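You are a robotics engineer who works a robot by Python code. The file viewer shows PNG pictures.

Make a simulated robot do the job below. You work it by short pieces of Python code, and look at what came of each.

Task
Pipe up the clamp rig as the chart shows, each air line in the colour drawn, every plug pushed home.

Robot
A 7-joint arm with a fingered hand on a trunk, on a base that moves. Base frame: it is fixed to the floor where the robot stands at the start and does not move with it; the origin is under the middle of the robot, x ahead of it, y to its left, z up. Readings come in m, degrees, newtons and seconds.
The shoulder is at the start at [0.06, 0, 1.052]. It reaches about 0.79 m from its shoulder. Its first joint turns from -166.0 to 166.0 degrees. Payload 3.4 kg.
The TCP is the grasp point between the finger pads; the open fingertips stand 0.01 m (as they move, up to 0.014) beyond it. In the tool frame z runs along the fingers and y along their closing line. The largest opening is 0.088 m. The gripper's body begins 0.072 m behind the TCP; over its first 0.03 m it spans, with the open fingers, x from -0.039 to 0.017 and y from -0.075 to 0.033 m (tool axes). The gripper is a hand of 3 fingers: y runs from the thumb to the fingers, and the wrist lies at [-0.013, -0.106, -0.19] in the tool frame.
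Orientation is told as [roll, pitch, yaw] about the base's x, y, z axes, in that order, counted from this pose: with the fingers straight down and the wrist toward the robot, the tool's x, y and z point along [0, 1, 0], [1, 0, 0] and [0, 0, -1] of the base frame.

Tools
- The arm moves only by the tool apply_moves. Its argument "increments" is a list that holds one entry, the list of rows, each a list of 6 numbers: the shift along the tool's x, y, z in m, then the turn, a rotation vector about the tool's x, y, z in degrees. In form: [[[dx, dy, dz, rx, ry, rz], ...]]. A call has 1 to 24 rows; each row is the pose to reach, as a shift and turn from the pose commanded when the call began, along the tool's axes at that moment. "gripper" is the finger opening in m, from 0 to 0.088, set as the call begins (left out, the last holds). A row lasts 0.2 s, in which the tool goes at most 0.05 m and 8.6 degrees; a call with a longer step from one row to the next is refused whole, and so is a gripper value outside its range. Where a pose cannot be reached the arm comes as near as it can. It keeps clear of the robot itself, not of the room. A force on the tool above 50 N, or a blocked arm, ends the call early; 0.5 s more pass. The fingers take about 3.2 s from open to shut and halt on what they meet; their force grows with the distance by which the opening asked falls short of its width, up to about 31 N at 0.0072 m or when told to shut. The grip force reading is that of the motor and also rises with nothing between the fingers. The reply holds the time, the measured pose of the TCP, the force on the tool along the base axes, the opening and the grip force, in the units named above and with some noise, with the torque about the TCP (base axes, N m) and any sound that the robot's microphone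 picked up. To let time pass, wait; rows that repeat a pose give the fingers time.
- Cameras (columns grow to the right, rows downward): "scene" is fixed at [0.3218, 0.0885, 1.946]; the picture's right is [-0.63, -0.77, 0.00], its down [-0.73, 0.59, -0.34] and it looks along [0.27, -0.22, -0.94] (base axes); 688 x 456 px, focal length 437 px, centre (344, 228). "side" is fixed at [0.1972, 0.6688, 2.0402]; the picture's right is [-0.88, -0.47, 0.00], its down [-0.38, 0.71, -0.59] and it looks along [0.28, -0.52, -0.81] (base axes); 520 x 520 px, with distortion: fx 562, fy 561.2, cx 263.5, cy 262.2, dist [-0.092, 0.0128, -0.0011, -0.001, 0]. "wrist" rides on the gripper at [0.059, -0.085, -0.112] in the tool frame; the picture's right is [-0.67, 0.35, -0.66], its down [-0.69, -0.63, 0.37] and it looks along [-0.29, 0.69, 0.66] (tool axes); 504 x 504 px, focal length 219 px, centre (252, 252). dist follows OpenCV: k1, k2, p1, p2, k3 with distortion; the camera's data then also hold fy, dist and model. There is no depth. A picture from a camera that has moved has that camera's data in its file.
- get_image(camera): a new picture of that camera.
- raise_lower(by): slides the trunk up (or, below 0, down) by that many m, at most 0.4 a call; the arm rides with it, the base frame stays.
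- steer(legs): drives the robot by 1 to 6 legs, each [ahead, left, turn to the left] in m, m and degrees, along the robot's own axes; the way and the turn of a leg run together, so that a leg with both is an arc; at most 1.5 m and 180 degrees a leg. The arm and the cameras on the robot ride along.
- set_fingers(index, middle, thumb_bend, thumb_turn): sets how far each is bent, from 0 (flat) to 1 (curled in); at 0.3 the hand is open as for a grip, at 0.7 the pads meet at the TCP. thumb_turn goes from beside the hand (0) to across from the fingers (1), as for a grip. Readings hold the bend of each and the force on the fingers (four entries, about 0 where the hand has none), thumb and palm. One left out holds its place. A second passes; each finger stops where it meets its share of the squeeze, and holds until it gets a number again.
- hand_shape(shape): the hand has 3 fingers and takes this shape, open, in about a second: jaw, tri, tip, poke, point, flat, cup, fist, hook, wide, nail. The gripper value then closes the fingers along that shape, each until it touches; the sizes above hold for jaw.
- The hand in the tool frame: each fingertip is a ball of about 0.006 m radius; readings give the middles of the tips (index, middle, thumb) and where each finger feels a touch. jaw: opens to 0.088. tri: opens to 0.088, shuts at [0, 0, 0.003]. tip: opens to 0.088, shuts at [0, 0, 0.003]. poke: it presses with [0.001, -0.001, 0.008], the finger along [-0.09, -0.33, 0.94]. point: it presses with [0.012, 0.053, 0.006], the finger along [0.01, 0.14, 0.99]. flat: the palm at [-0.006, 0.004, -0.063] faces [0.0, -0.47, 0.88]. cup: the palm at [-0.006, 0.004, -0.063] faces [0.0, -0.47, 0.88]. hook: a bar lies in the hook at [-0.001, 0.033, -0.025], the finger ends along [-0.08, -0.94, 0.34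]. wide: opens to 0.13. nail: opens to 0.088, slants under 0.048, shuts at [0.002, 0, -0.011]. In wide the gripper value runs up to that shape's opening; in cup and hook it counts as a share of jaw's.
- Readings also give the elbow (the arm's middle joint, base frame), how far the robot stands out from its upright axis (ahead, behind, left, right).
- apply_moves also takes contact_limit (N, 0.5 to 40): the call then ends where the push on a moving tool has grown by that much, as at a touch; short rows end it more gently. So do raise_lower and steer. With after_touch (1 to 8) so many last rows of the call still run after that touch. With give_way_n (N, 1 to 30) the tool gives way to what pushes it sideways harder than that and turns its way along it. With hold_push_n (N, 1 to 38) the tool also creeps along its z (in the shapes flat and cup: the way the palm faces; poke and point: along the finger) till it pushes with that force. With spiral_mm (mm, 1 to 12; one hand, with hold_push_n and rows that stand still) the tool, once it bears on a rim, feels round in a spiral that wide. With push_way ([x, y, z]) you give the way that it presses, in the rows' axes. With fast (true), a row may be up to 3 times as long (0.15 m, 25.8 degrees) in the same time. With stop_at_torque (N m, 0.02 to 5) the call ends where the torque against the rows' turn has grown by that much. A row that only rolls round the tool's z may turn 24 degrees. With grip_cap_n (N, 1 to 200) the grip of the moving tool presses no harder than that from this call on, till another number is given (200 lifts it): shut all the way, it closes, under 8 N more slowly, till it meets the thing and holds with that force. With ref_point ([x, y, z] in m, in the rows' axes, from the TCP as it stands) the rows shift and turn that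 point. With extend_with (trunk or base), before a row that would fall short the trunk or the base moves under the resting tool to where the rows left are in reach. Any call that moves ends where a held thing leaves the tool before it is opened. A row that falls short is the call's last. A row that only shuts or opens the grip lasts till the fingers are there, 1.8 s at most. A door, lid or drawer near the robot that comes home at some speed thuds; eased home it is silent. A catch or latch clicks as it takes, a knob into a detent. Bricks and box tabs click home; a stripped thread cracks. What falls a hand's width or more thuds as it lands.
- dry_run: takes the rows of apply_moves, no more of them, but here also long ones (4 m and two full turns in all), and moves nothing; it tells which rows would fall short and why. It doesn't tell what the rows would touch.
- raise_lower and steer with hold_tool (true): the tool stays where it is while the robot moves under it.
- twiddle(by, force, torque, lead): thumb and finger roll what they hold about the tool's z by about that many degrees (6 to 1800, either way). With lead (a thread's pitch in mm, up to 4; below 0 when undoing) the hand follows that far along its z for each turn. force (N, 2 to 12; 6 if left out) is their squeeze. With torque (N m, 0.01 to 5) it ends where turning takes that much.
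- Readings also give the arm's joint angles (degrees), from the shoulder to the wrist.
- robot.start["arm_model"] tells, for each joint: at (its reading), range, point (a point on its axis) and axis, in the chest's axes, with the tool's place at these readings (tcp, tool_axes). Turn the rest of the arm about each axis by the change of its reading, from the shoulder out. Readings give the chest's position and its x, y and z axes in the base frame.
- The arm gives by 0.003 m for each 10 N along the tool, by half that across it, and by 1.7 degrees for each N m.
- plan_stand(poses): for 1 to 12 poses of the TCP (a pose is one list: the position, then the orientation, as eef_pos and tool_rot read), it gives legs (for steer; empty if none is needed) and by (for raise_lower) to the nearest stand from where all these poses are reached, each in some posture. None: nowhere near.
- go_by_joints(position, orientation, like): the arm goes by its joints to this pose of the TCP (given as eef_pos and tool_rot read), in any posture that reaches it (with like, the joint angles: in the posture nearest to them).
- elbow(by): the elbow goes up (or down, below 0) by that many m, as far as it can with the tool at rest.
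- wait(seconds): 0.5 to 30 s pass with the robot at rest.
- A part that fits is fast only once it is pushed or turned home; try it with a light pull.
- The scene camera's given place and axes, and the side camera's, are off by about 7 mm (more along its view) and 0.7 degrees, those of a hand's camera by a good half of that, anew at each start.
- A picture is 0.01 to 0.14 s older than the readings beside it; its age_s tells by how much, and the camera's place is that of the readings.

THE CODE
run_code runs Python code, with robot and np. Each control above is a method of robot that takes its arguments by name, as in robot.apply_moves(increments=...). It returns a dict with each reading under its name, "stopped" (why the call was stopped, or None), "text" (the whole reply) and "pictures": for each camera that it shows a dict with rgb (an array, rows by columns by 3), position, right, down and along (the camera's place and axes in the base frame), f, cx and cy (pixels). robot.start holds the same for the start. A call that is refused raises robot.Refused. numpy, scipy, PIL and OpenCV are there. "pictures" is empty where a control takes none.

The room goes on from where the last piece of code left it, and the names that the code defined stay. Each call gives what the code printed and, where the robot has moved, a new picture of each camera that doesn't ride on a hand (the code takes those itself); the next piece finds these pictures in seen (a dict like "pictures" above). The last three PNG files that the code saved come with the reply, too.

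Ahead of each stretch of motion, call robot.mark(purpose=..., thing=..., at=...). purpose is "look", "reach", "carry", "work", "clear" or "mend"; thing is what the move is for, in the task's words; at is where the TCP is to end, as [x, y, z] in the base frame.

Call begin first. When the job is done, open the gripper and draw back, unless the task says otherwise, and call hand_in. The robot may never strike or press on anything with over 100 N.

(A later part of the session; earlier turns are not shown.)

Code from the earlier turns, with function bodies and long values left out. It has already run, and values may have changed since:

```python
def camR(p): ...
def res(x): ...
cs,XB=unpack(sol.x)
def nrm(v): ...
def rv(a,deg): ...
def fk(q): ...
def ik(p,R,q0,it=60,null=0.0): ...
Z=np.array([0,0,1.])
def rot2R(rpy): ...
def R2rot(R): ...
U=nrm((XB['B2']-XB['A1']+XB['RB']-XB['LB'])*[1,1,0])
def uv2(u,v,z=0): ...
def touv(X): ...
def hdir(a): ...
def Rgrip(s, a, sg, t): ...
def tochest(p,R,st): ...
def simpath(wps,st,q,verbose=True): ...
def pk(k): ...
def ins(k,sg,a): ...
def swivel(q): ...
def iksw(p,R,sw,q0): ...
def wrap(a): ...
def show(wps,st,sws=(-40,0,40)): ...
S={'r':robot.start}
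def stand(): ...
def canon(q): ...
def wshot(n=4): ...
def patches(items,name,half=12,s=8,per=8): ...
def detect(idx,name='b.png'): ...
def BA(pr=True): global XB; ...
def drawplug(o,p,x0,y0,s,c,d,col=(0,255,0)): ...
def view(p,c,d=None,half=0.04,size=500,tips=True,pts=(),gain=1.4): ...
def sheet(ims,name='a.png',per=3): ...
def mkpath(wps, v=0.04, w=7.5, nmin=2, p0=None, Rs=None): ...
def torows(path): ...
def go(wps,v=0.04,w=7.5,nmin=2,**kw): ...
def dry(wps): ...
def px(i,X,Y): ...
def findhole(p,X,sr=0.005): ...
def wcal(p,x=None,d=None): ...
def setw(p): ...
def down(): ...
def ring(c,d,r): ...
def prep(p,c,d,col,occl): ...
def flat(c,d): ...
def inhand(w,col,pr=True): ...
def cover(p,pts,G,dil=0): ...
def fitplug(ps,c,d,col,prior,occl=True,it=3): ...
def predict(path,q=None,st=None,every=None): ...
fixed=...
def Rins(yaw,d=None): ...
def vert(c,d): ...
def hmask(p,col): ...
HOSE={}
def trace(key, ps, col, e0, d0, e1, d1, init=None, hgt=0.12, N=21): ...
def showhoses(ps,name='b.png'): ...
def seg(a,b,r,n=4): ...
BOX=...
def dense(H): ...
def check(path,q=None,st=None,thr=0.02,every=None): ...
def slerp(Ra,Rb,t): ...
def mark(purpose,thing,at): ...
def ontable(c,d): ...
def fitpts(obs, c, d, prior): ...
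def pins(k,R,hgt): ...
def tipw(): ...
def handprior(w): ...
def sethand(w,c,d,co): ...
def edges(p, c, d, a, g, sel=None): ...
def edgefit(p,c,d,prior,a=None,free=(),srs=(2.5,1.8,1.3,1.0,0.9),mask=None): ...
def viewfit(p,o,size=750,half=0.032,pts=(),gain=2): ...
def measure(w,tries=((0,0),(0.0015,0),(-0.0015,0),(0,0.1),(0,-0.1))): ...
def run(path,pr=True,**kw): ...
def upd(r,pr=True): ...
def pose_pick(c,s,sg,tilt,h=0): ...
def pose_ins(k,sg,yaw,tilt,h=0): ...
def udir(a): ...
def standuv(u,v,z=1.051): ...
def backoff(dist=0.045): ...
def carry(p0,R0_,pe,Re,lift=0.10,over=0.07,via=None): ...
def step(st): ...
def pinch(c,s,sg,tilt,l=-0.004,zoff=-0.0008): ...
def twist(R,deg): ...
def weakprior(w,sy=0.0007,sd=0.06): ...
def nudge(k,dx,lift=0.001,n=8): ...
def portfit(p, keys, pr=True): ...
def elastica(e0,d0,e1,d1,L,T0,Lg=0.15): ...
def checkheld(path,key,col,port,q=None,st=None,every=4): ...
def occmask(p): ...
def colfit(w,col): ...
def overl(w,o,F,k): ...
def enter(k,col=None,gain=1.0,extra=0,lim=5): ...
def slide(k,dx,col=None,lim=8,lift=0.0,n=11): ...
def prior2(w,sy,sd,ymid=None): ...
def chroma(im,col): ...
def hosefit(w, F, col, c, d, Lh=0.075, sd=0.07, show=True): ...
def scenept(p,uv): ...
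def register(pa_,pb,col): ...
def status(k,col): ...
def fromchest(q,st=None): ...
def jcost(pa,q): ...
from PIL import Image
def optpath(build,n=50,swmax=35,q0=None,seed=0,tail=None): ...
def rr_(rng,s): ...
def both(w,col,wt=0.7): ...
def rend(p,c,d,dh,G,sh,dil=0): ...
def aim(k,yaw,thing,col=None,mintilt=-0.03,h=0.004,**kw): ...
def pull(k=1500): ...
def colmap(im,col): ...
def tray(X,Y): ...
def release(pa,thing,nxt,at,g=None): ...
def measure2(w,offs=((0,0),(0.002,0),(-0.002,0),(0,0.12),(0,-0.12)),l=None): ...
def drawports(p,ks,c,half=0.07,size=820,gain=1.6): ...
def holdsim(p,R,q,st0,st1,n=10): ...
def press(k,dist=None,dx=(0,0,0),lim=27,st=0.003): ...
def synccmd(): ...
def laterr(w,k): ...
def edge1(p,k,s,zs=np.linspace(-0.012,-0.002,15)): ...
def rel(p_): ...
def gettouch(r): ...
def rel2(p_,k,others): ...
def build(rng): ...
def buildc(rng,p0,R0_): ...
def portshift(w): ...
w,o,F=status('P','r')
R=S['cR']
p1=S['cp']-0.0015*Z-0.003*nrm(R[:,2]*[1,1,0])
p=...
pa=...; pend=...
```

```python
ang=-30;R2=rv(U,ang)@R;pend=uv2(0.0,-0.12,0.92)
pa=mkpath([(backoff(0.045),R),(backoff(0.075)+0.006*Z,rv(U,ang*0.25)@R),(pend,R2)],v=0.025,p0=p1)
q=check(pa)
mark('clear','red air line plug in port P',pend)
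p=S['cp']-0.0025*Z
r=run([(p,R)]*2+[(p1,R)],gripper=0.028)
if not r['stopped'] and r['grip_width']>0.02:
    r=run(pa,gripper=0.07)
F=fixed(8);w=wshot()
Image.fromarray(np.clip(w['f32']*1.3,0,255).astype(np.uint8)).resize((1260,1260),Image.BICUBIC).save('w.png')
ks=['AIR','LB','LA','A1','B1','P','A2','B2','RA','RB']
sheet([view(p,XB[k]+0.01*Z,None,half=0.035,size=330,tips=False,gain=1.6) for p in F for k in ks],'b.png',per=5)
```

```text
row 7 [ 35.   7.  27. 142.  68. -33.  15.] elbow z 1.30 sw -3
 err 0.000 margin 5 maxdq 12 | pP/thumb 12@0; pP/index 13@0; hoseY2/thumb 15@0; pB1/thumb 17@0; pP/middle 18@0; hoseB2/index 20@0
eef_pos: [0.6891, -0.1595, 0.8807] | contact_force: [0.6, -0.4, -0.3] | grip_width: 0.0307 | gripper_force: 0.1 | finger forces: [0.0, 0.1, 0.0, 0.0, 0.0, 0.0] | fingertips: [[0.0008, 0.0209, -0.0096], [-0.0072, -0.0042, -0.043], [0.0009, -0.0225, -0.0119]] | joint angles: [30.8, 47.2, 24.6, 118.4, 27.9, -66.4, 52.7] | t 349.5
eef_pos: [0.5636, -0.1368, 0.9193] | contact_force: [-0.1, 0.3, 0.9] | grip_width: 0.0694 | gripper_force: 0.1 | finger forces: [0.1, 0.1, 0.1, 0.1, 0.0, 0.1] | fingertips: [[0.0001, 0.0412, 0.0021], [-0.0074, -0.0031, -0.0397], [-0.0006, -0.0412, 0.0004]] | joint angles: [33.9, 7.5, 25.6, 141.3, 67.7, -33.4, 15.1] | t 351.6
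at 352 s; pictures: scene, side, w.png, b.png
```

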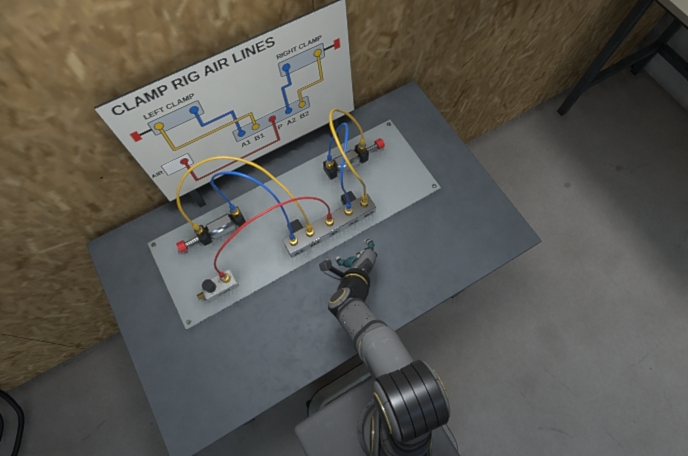

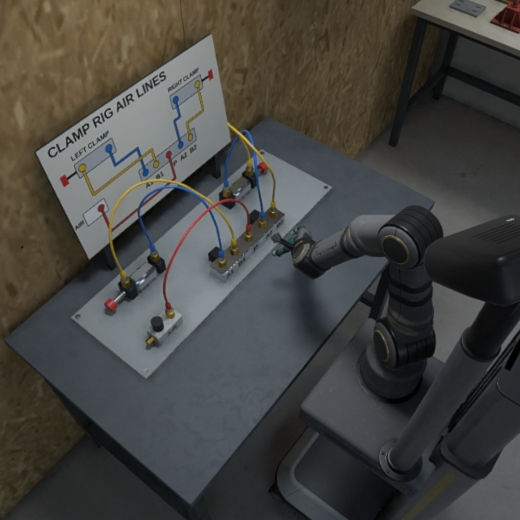

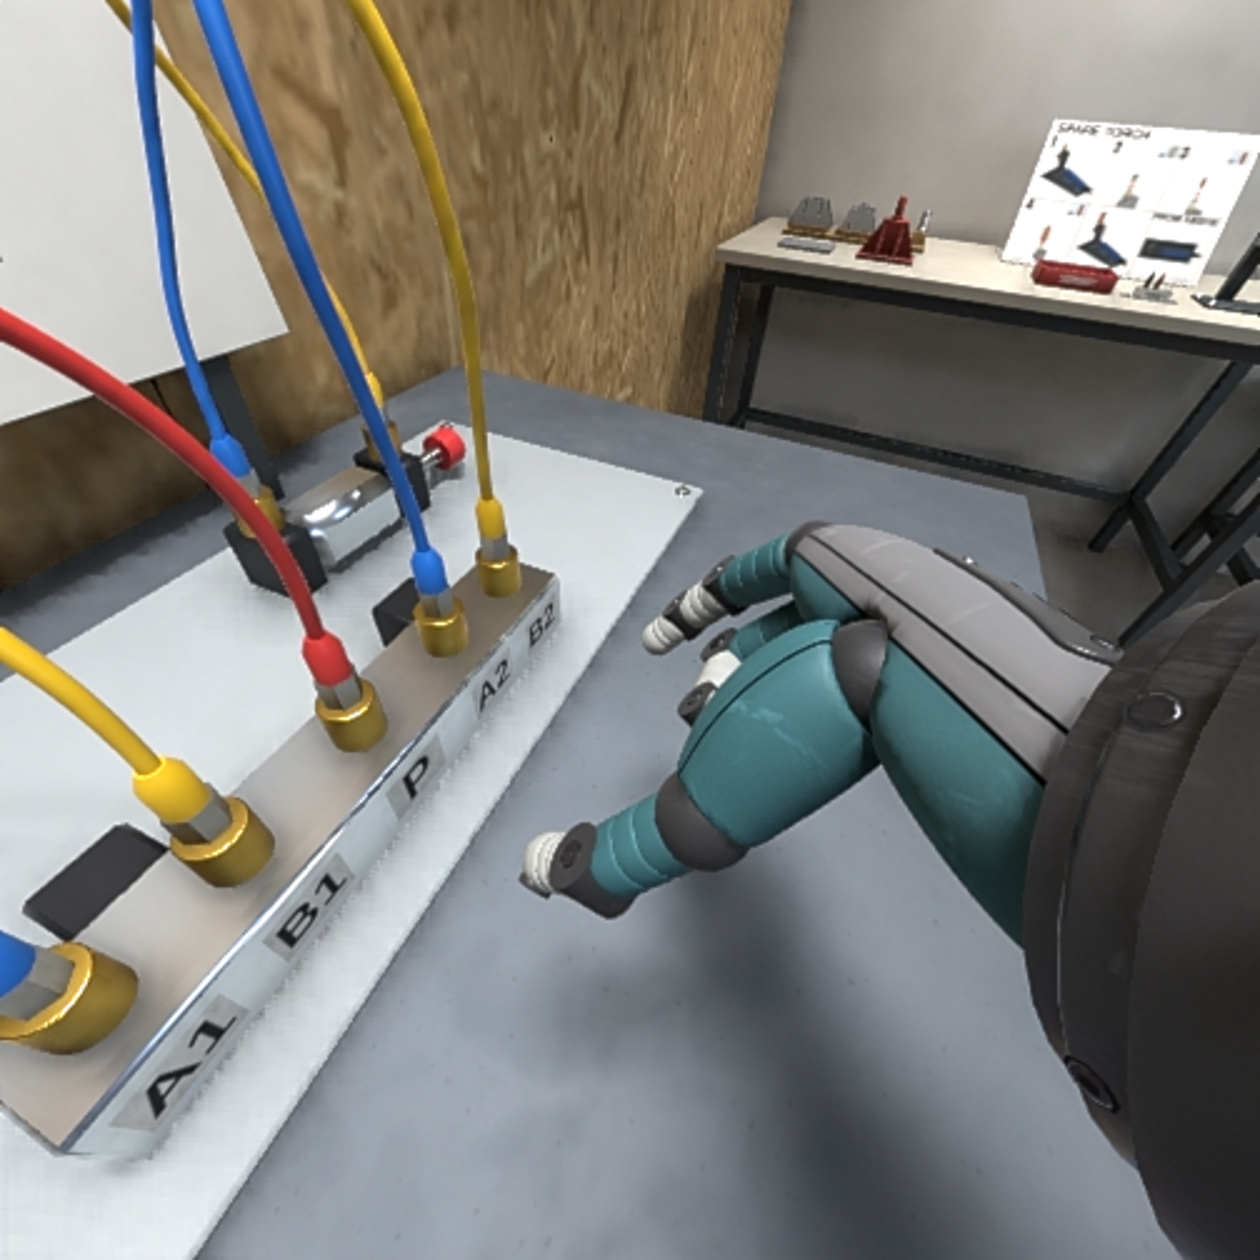

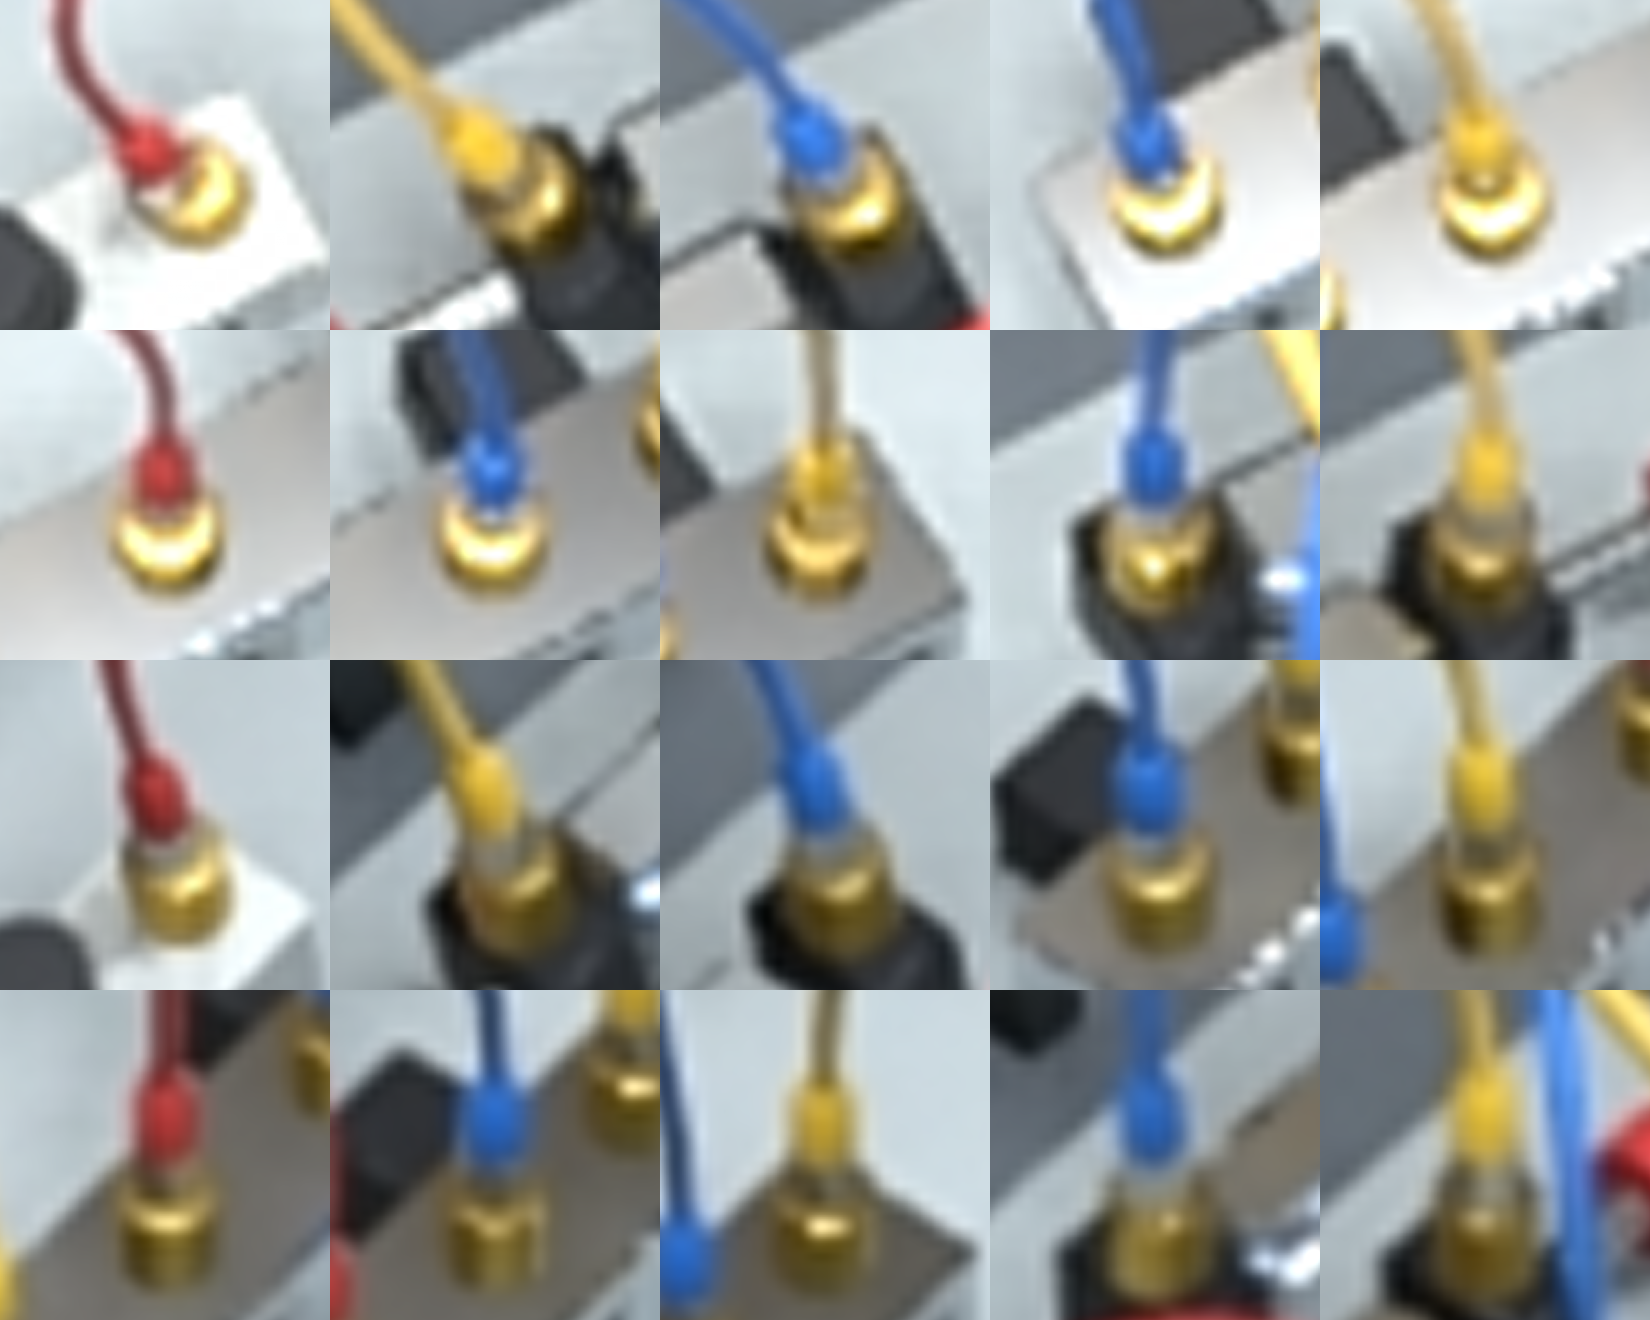

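```python
F=fixed(8);w=wshot(8)
im=np.clip(F[0]['f32']*1.35,0,255).astype(np.uint8)[0:340,80:460]
Image.fromarray(im).resize((1520,1360),Image.BICUBIC).save('a.png')
sheet([view(w,XB[k]+0.006*Z,None,half=0.035,size=450,tips=False,gain=1.4) for k in ['B1','P','A2','B2','RA','RB']],'b.png',per=3)
cols=dict(AIR='r',P='r',LA='b',A1='b',RA='b',A2='b',LB='y',B1='y',RB='y',B2='y')
sheet([view(F[1],XB[k]+0.0148*Z,-Z,half=0.035,size=330,tips=False,gain=1.6) for k in ks],'c.png',per=5)
```

```text
at 352 s; pictures: a.png, b.png, c.png
```

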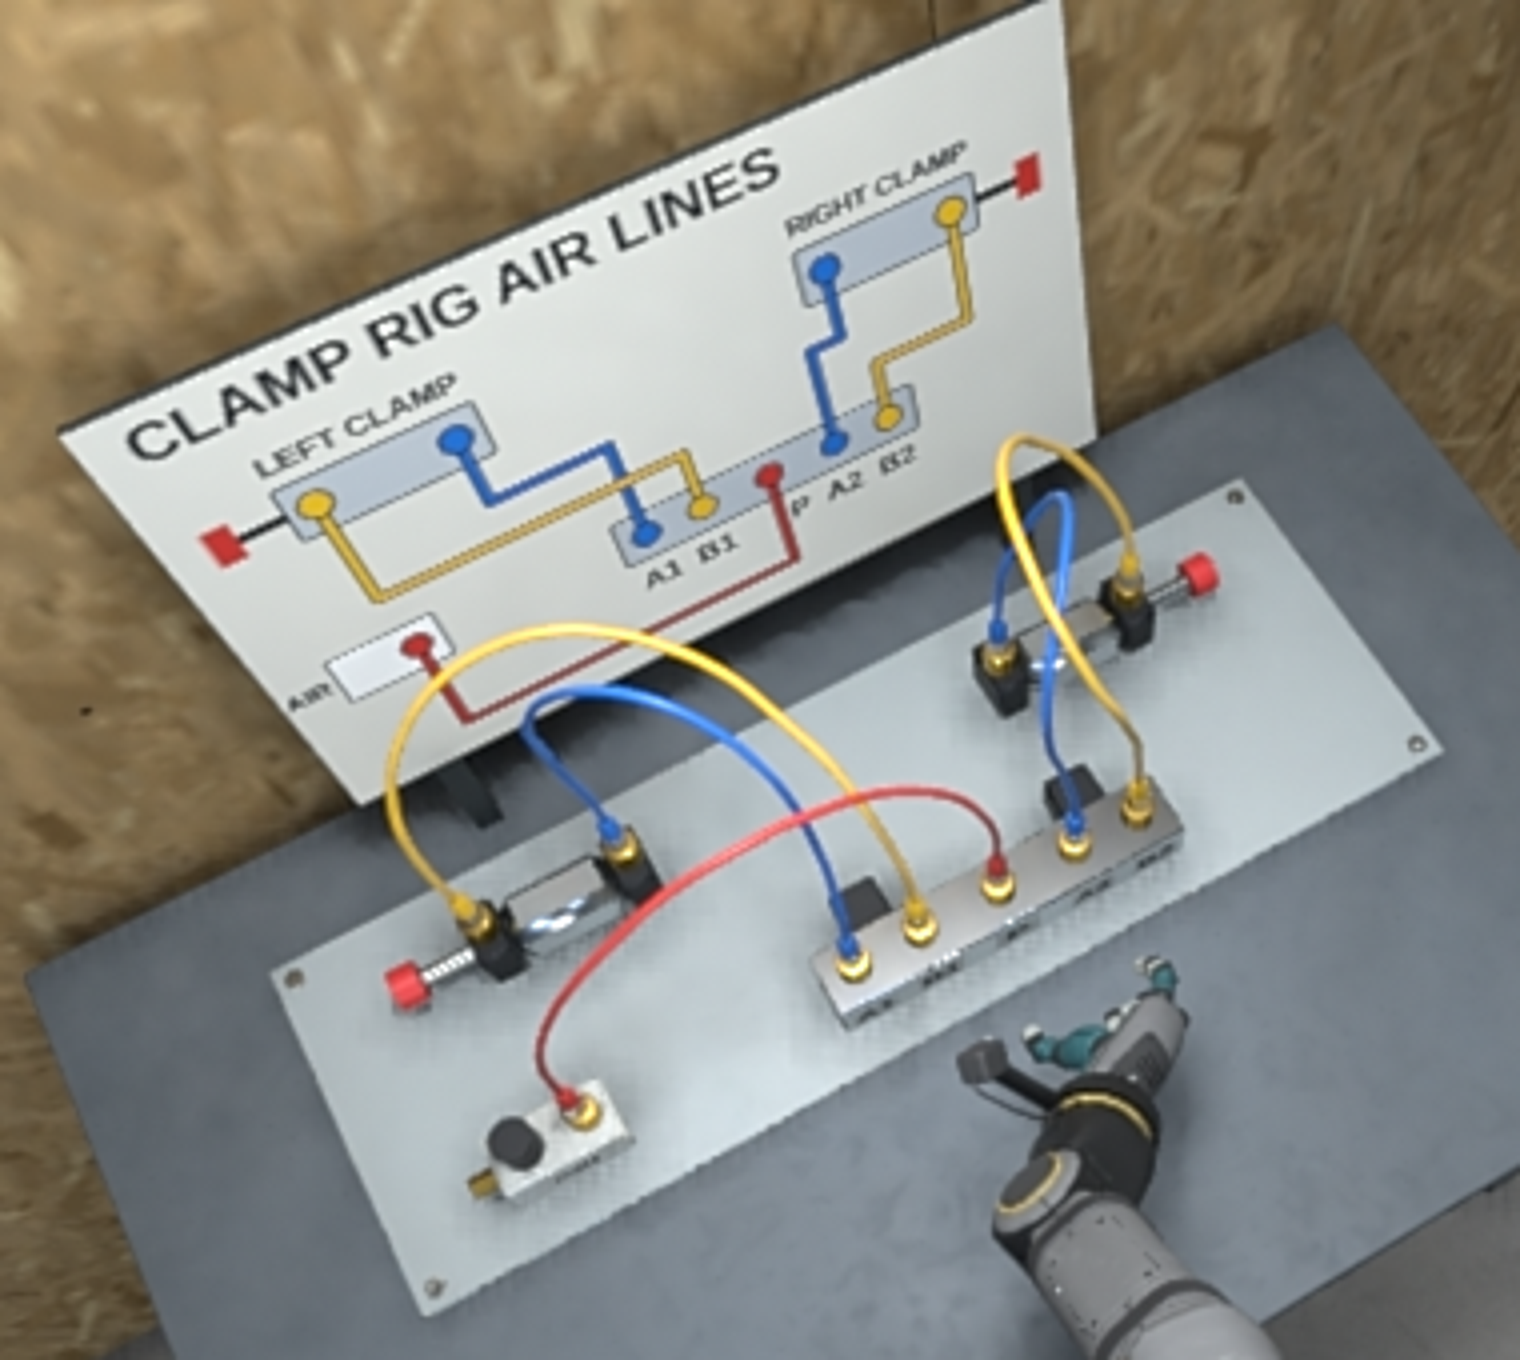

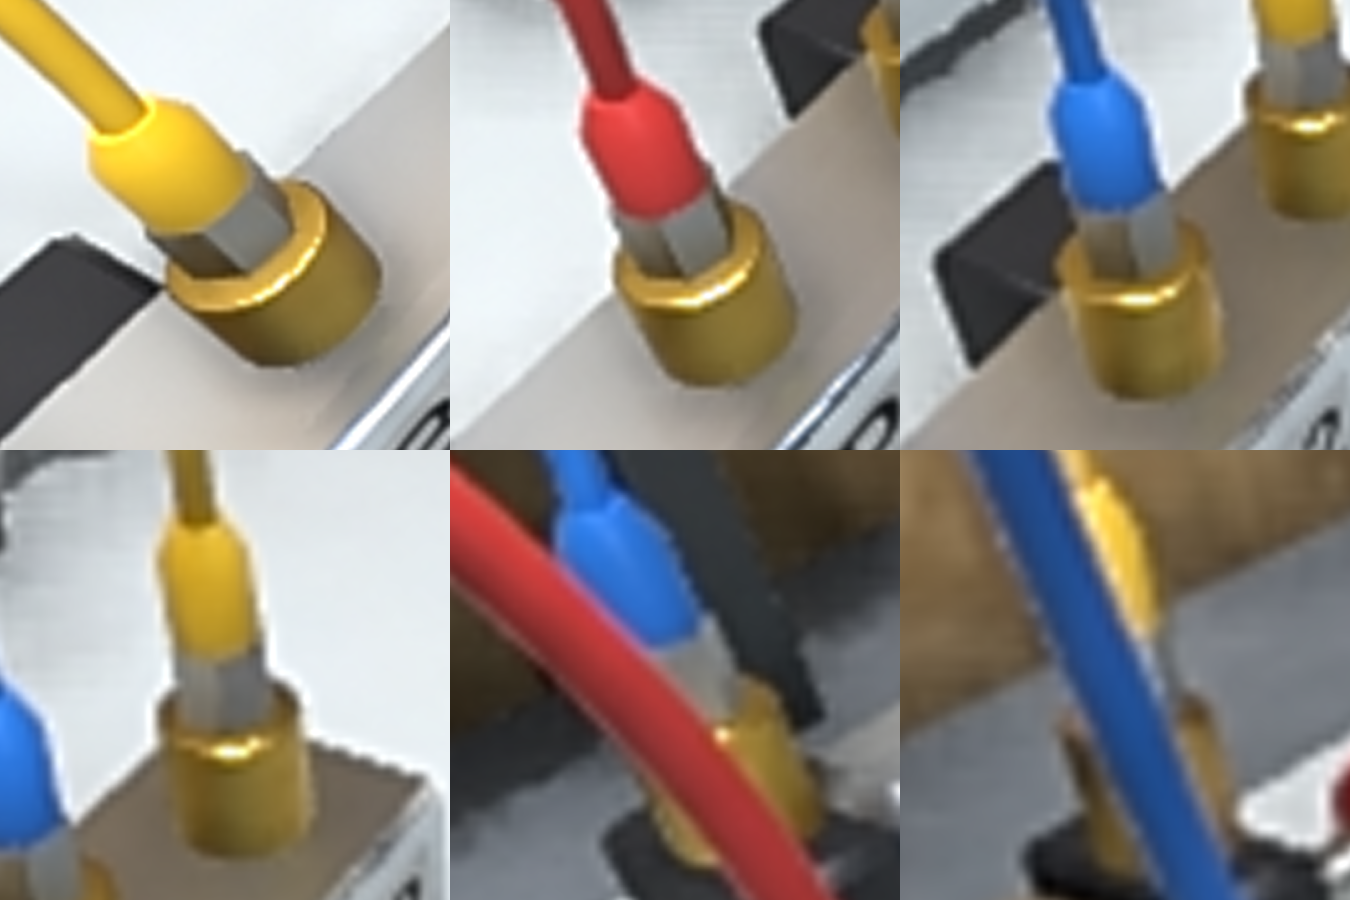

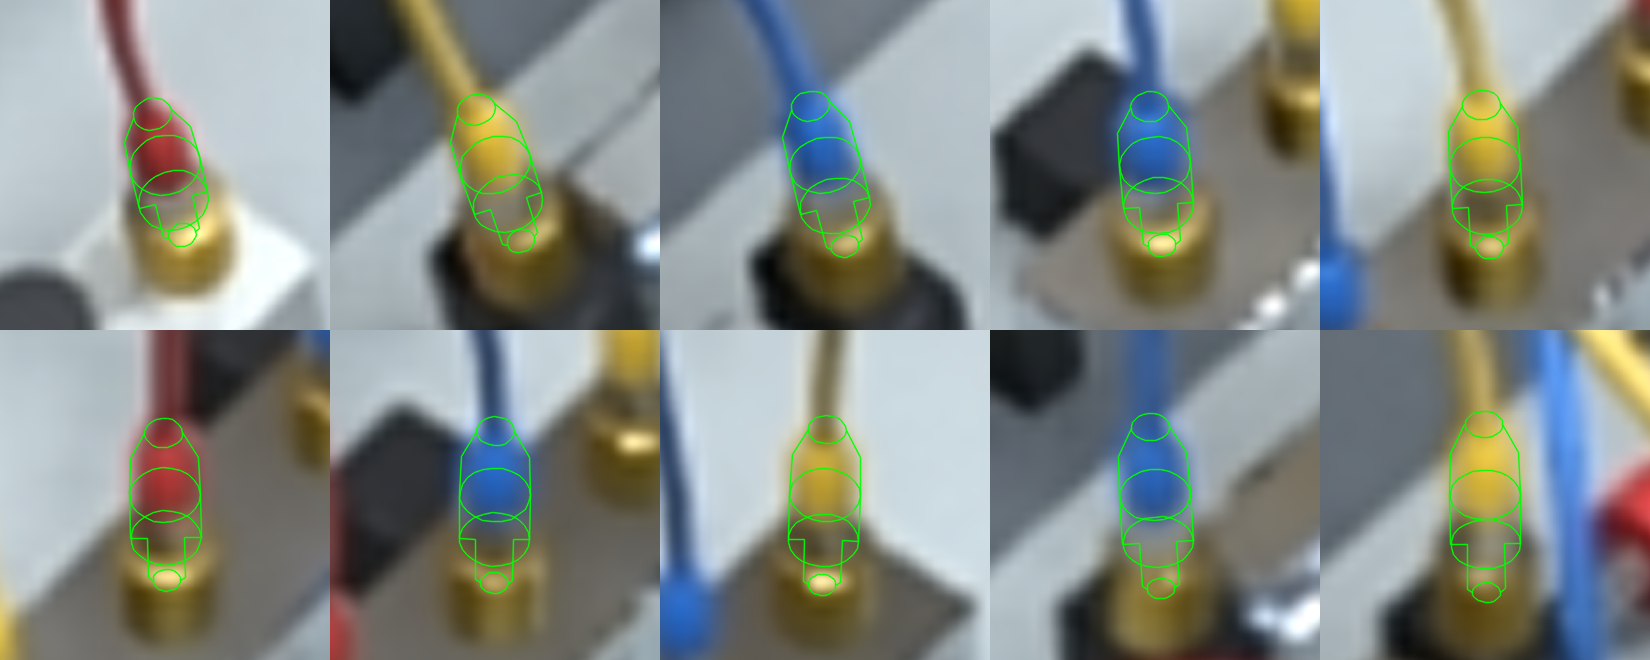

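Request:
hand_in()

```text
Handed in.
```

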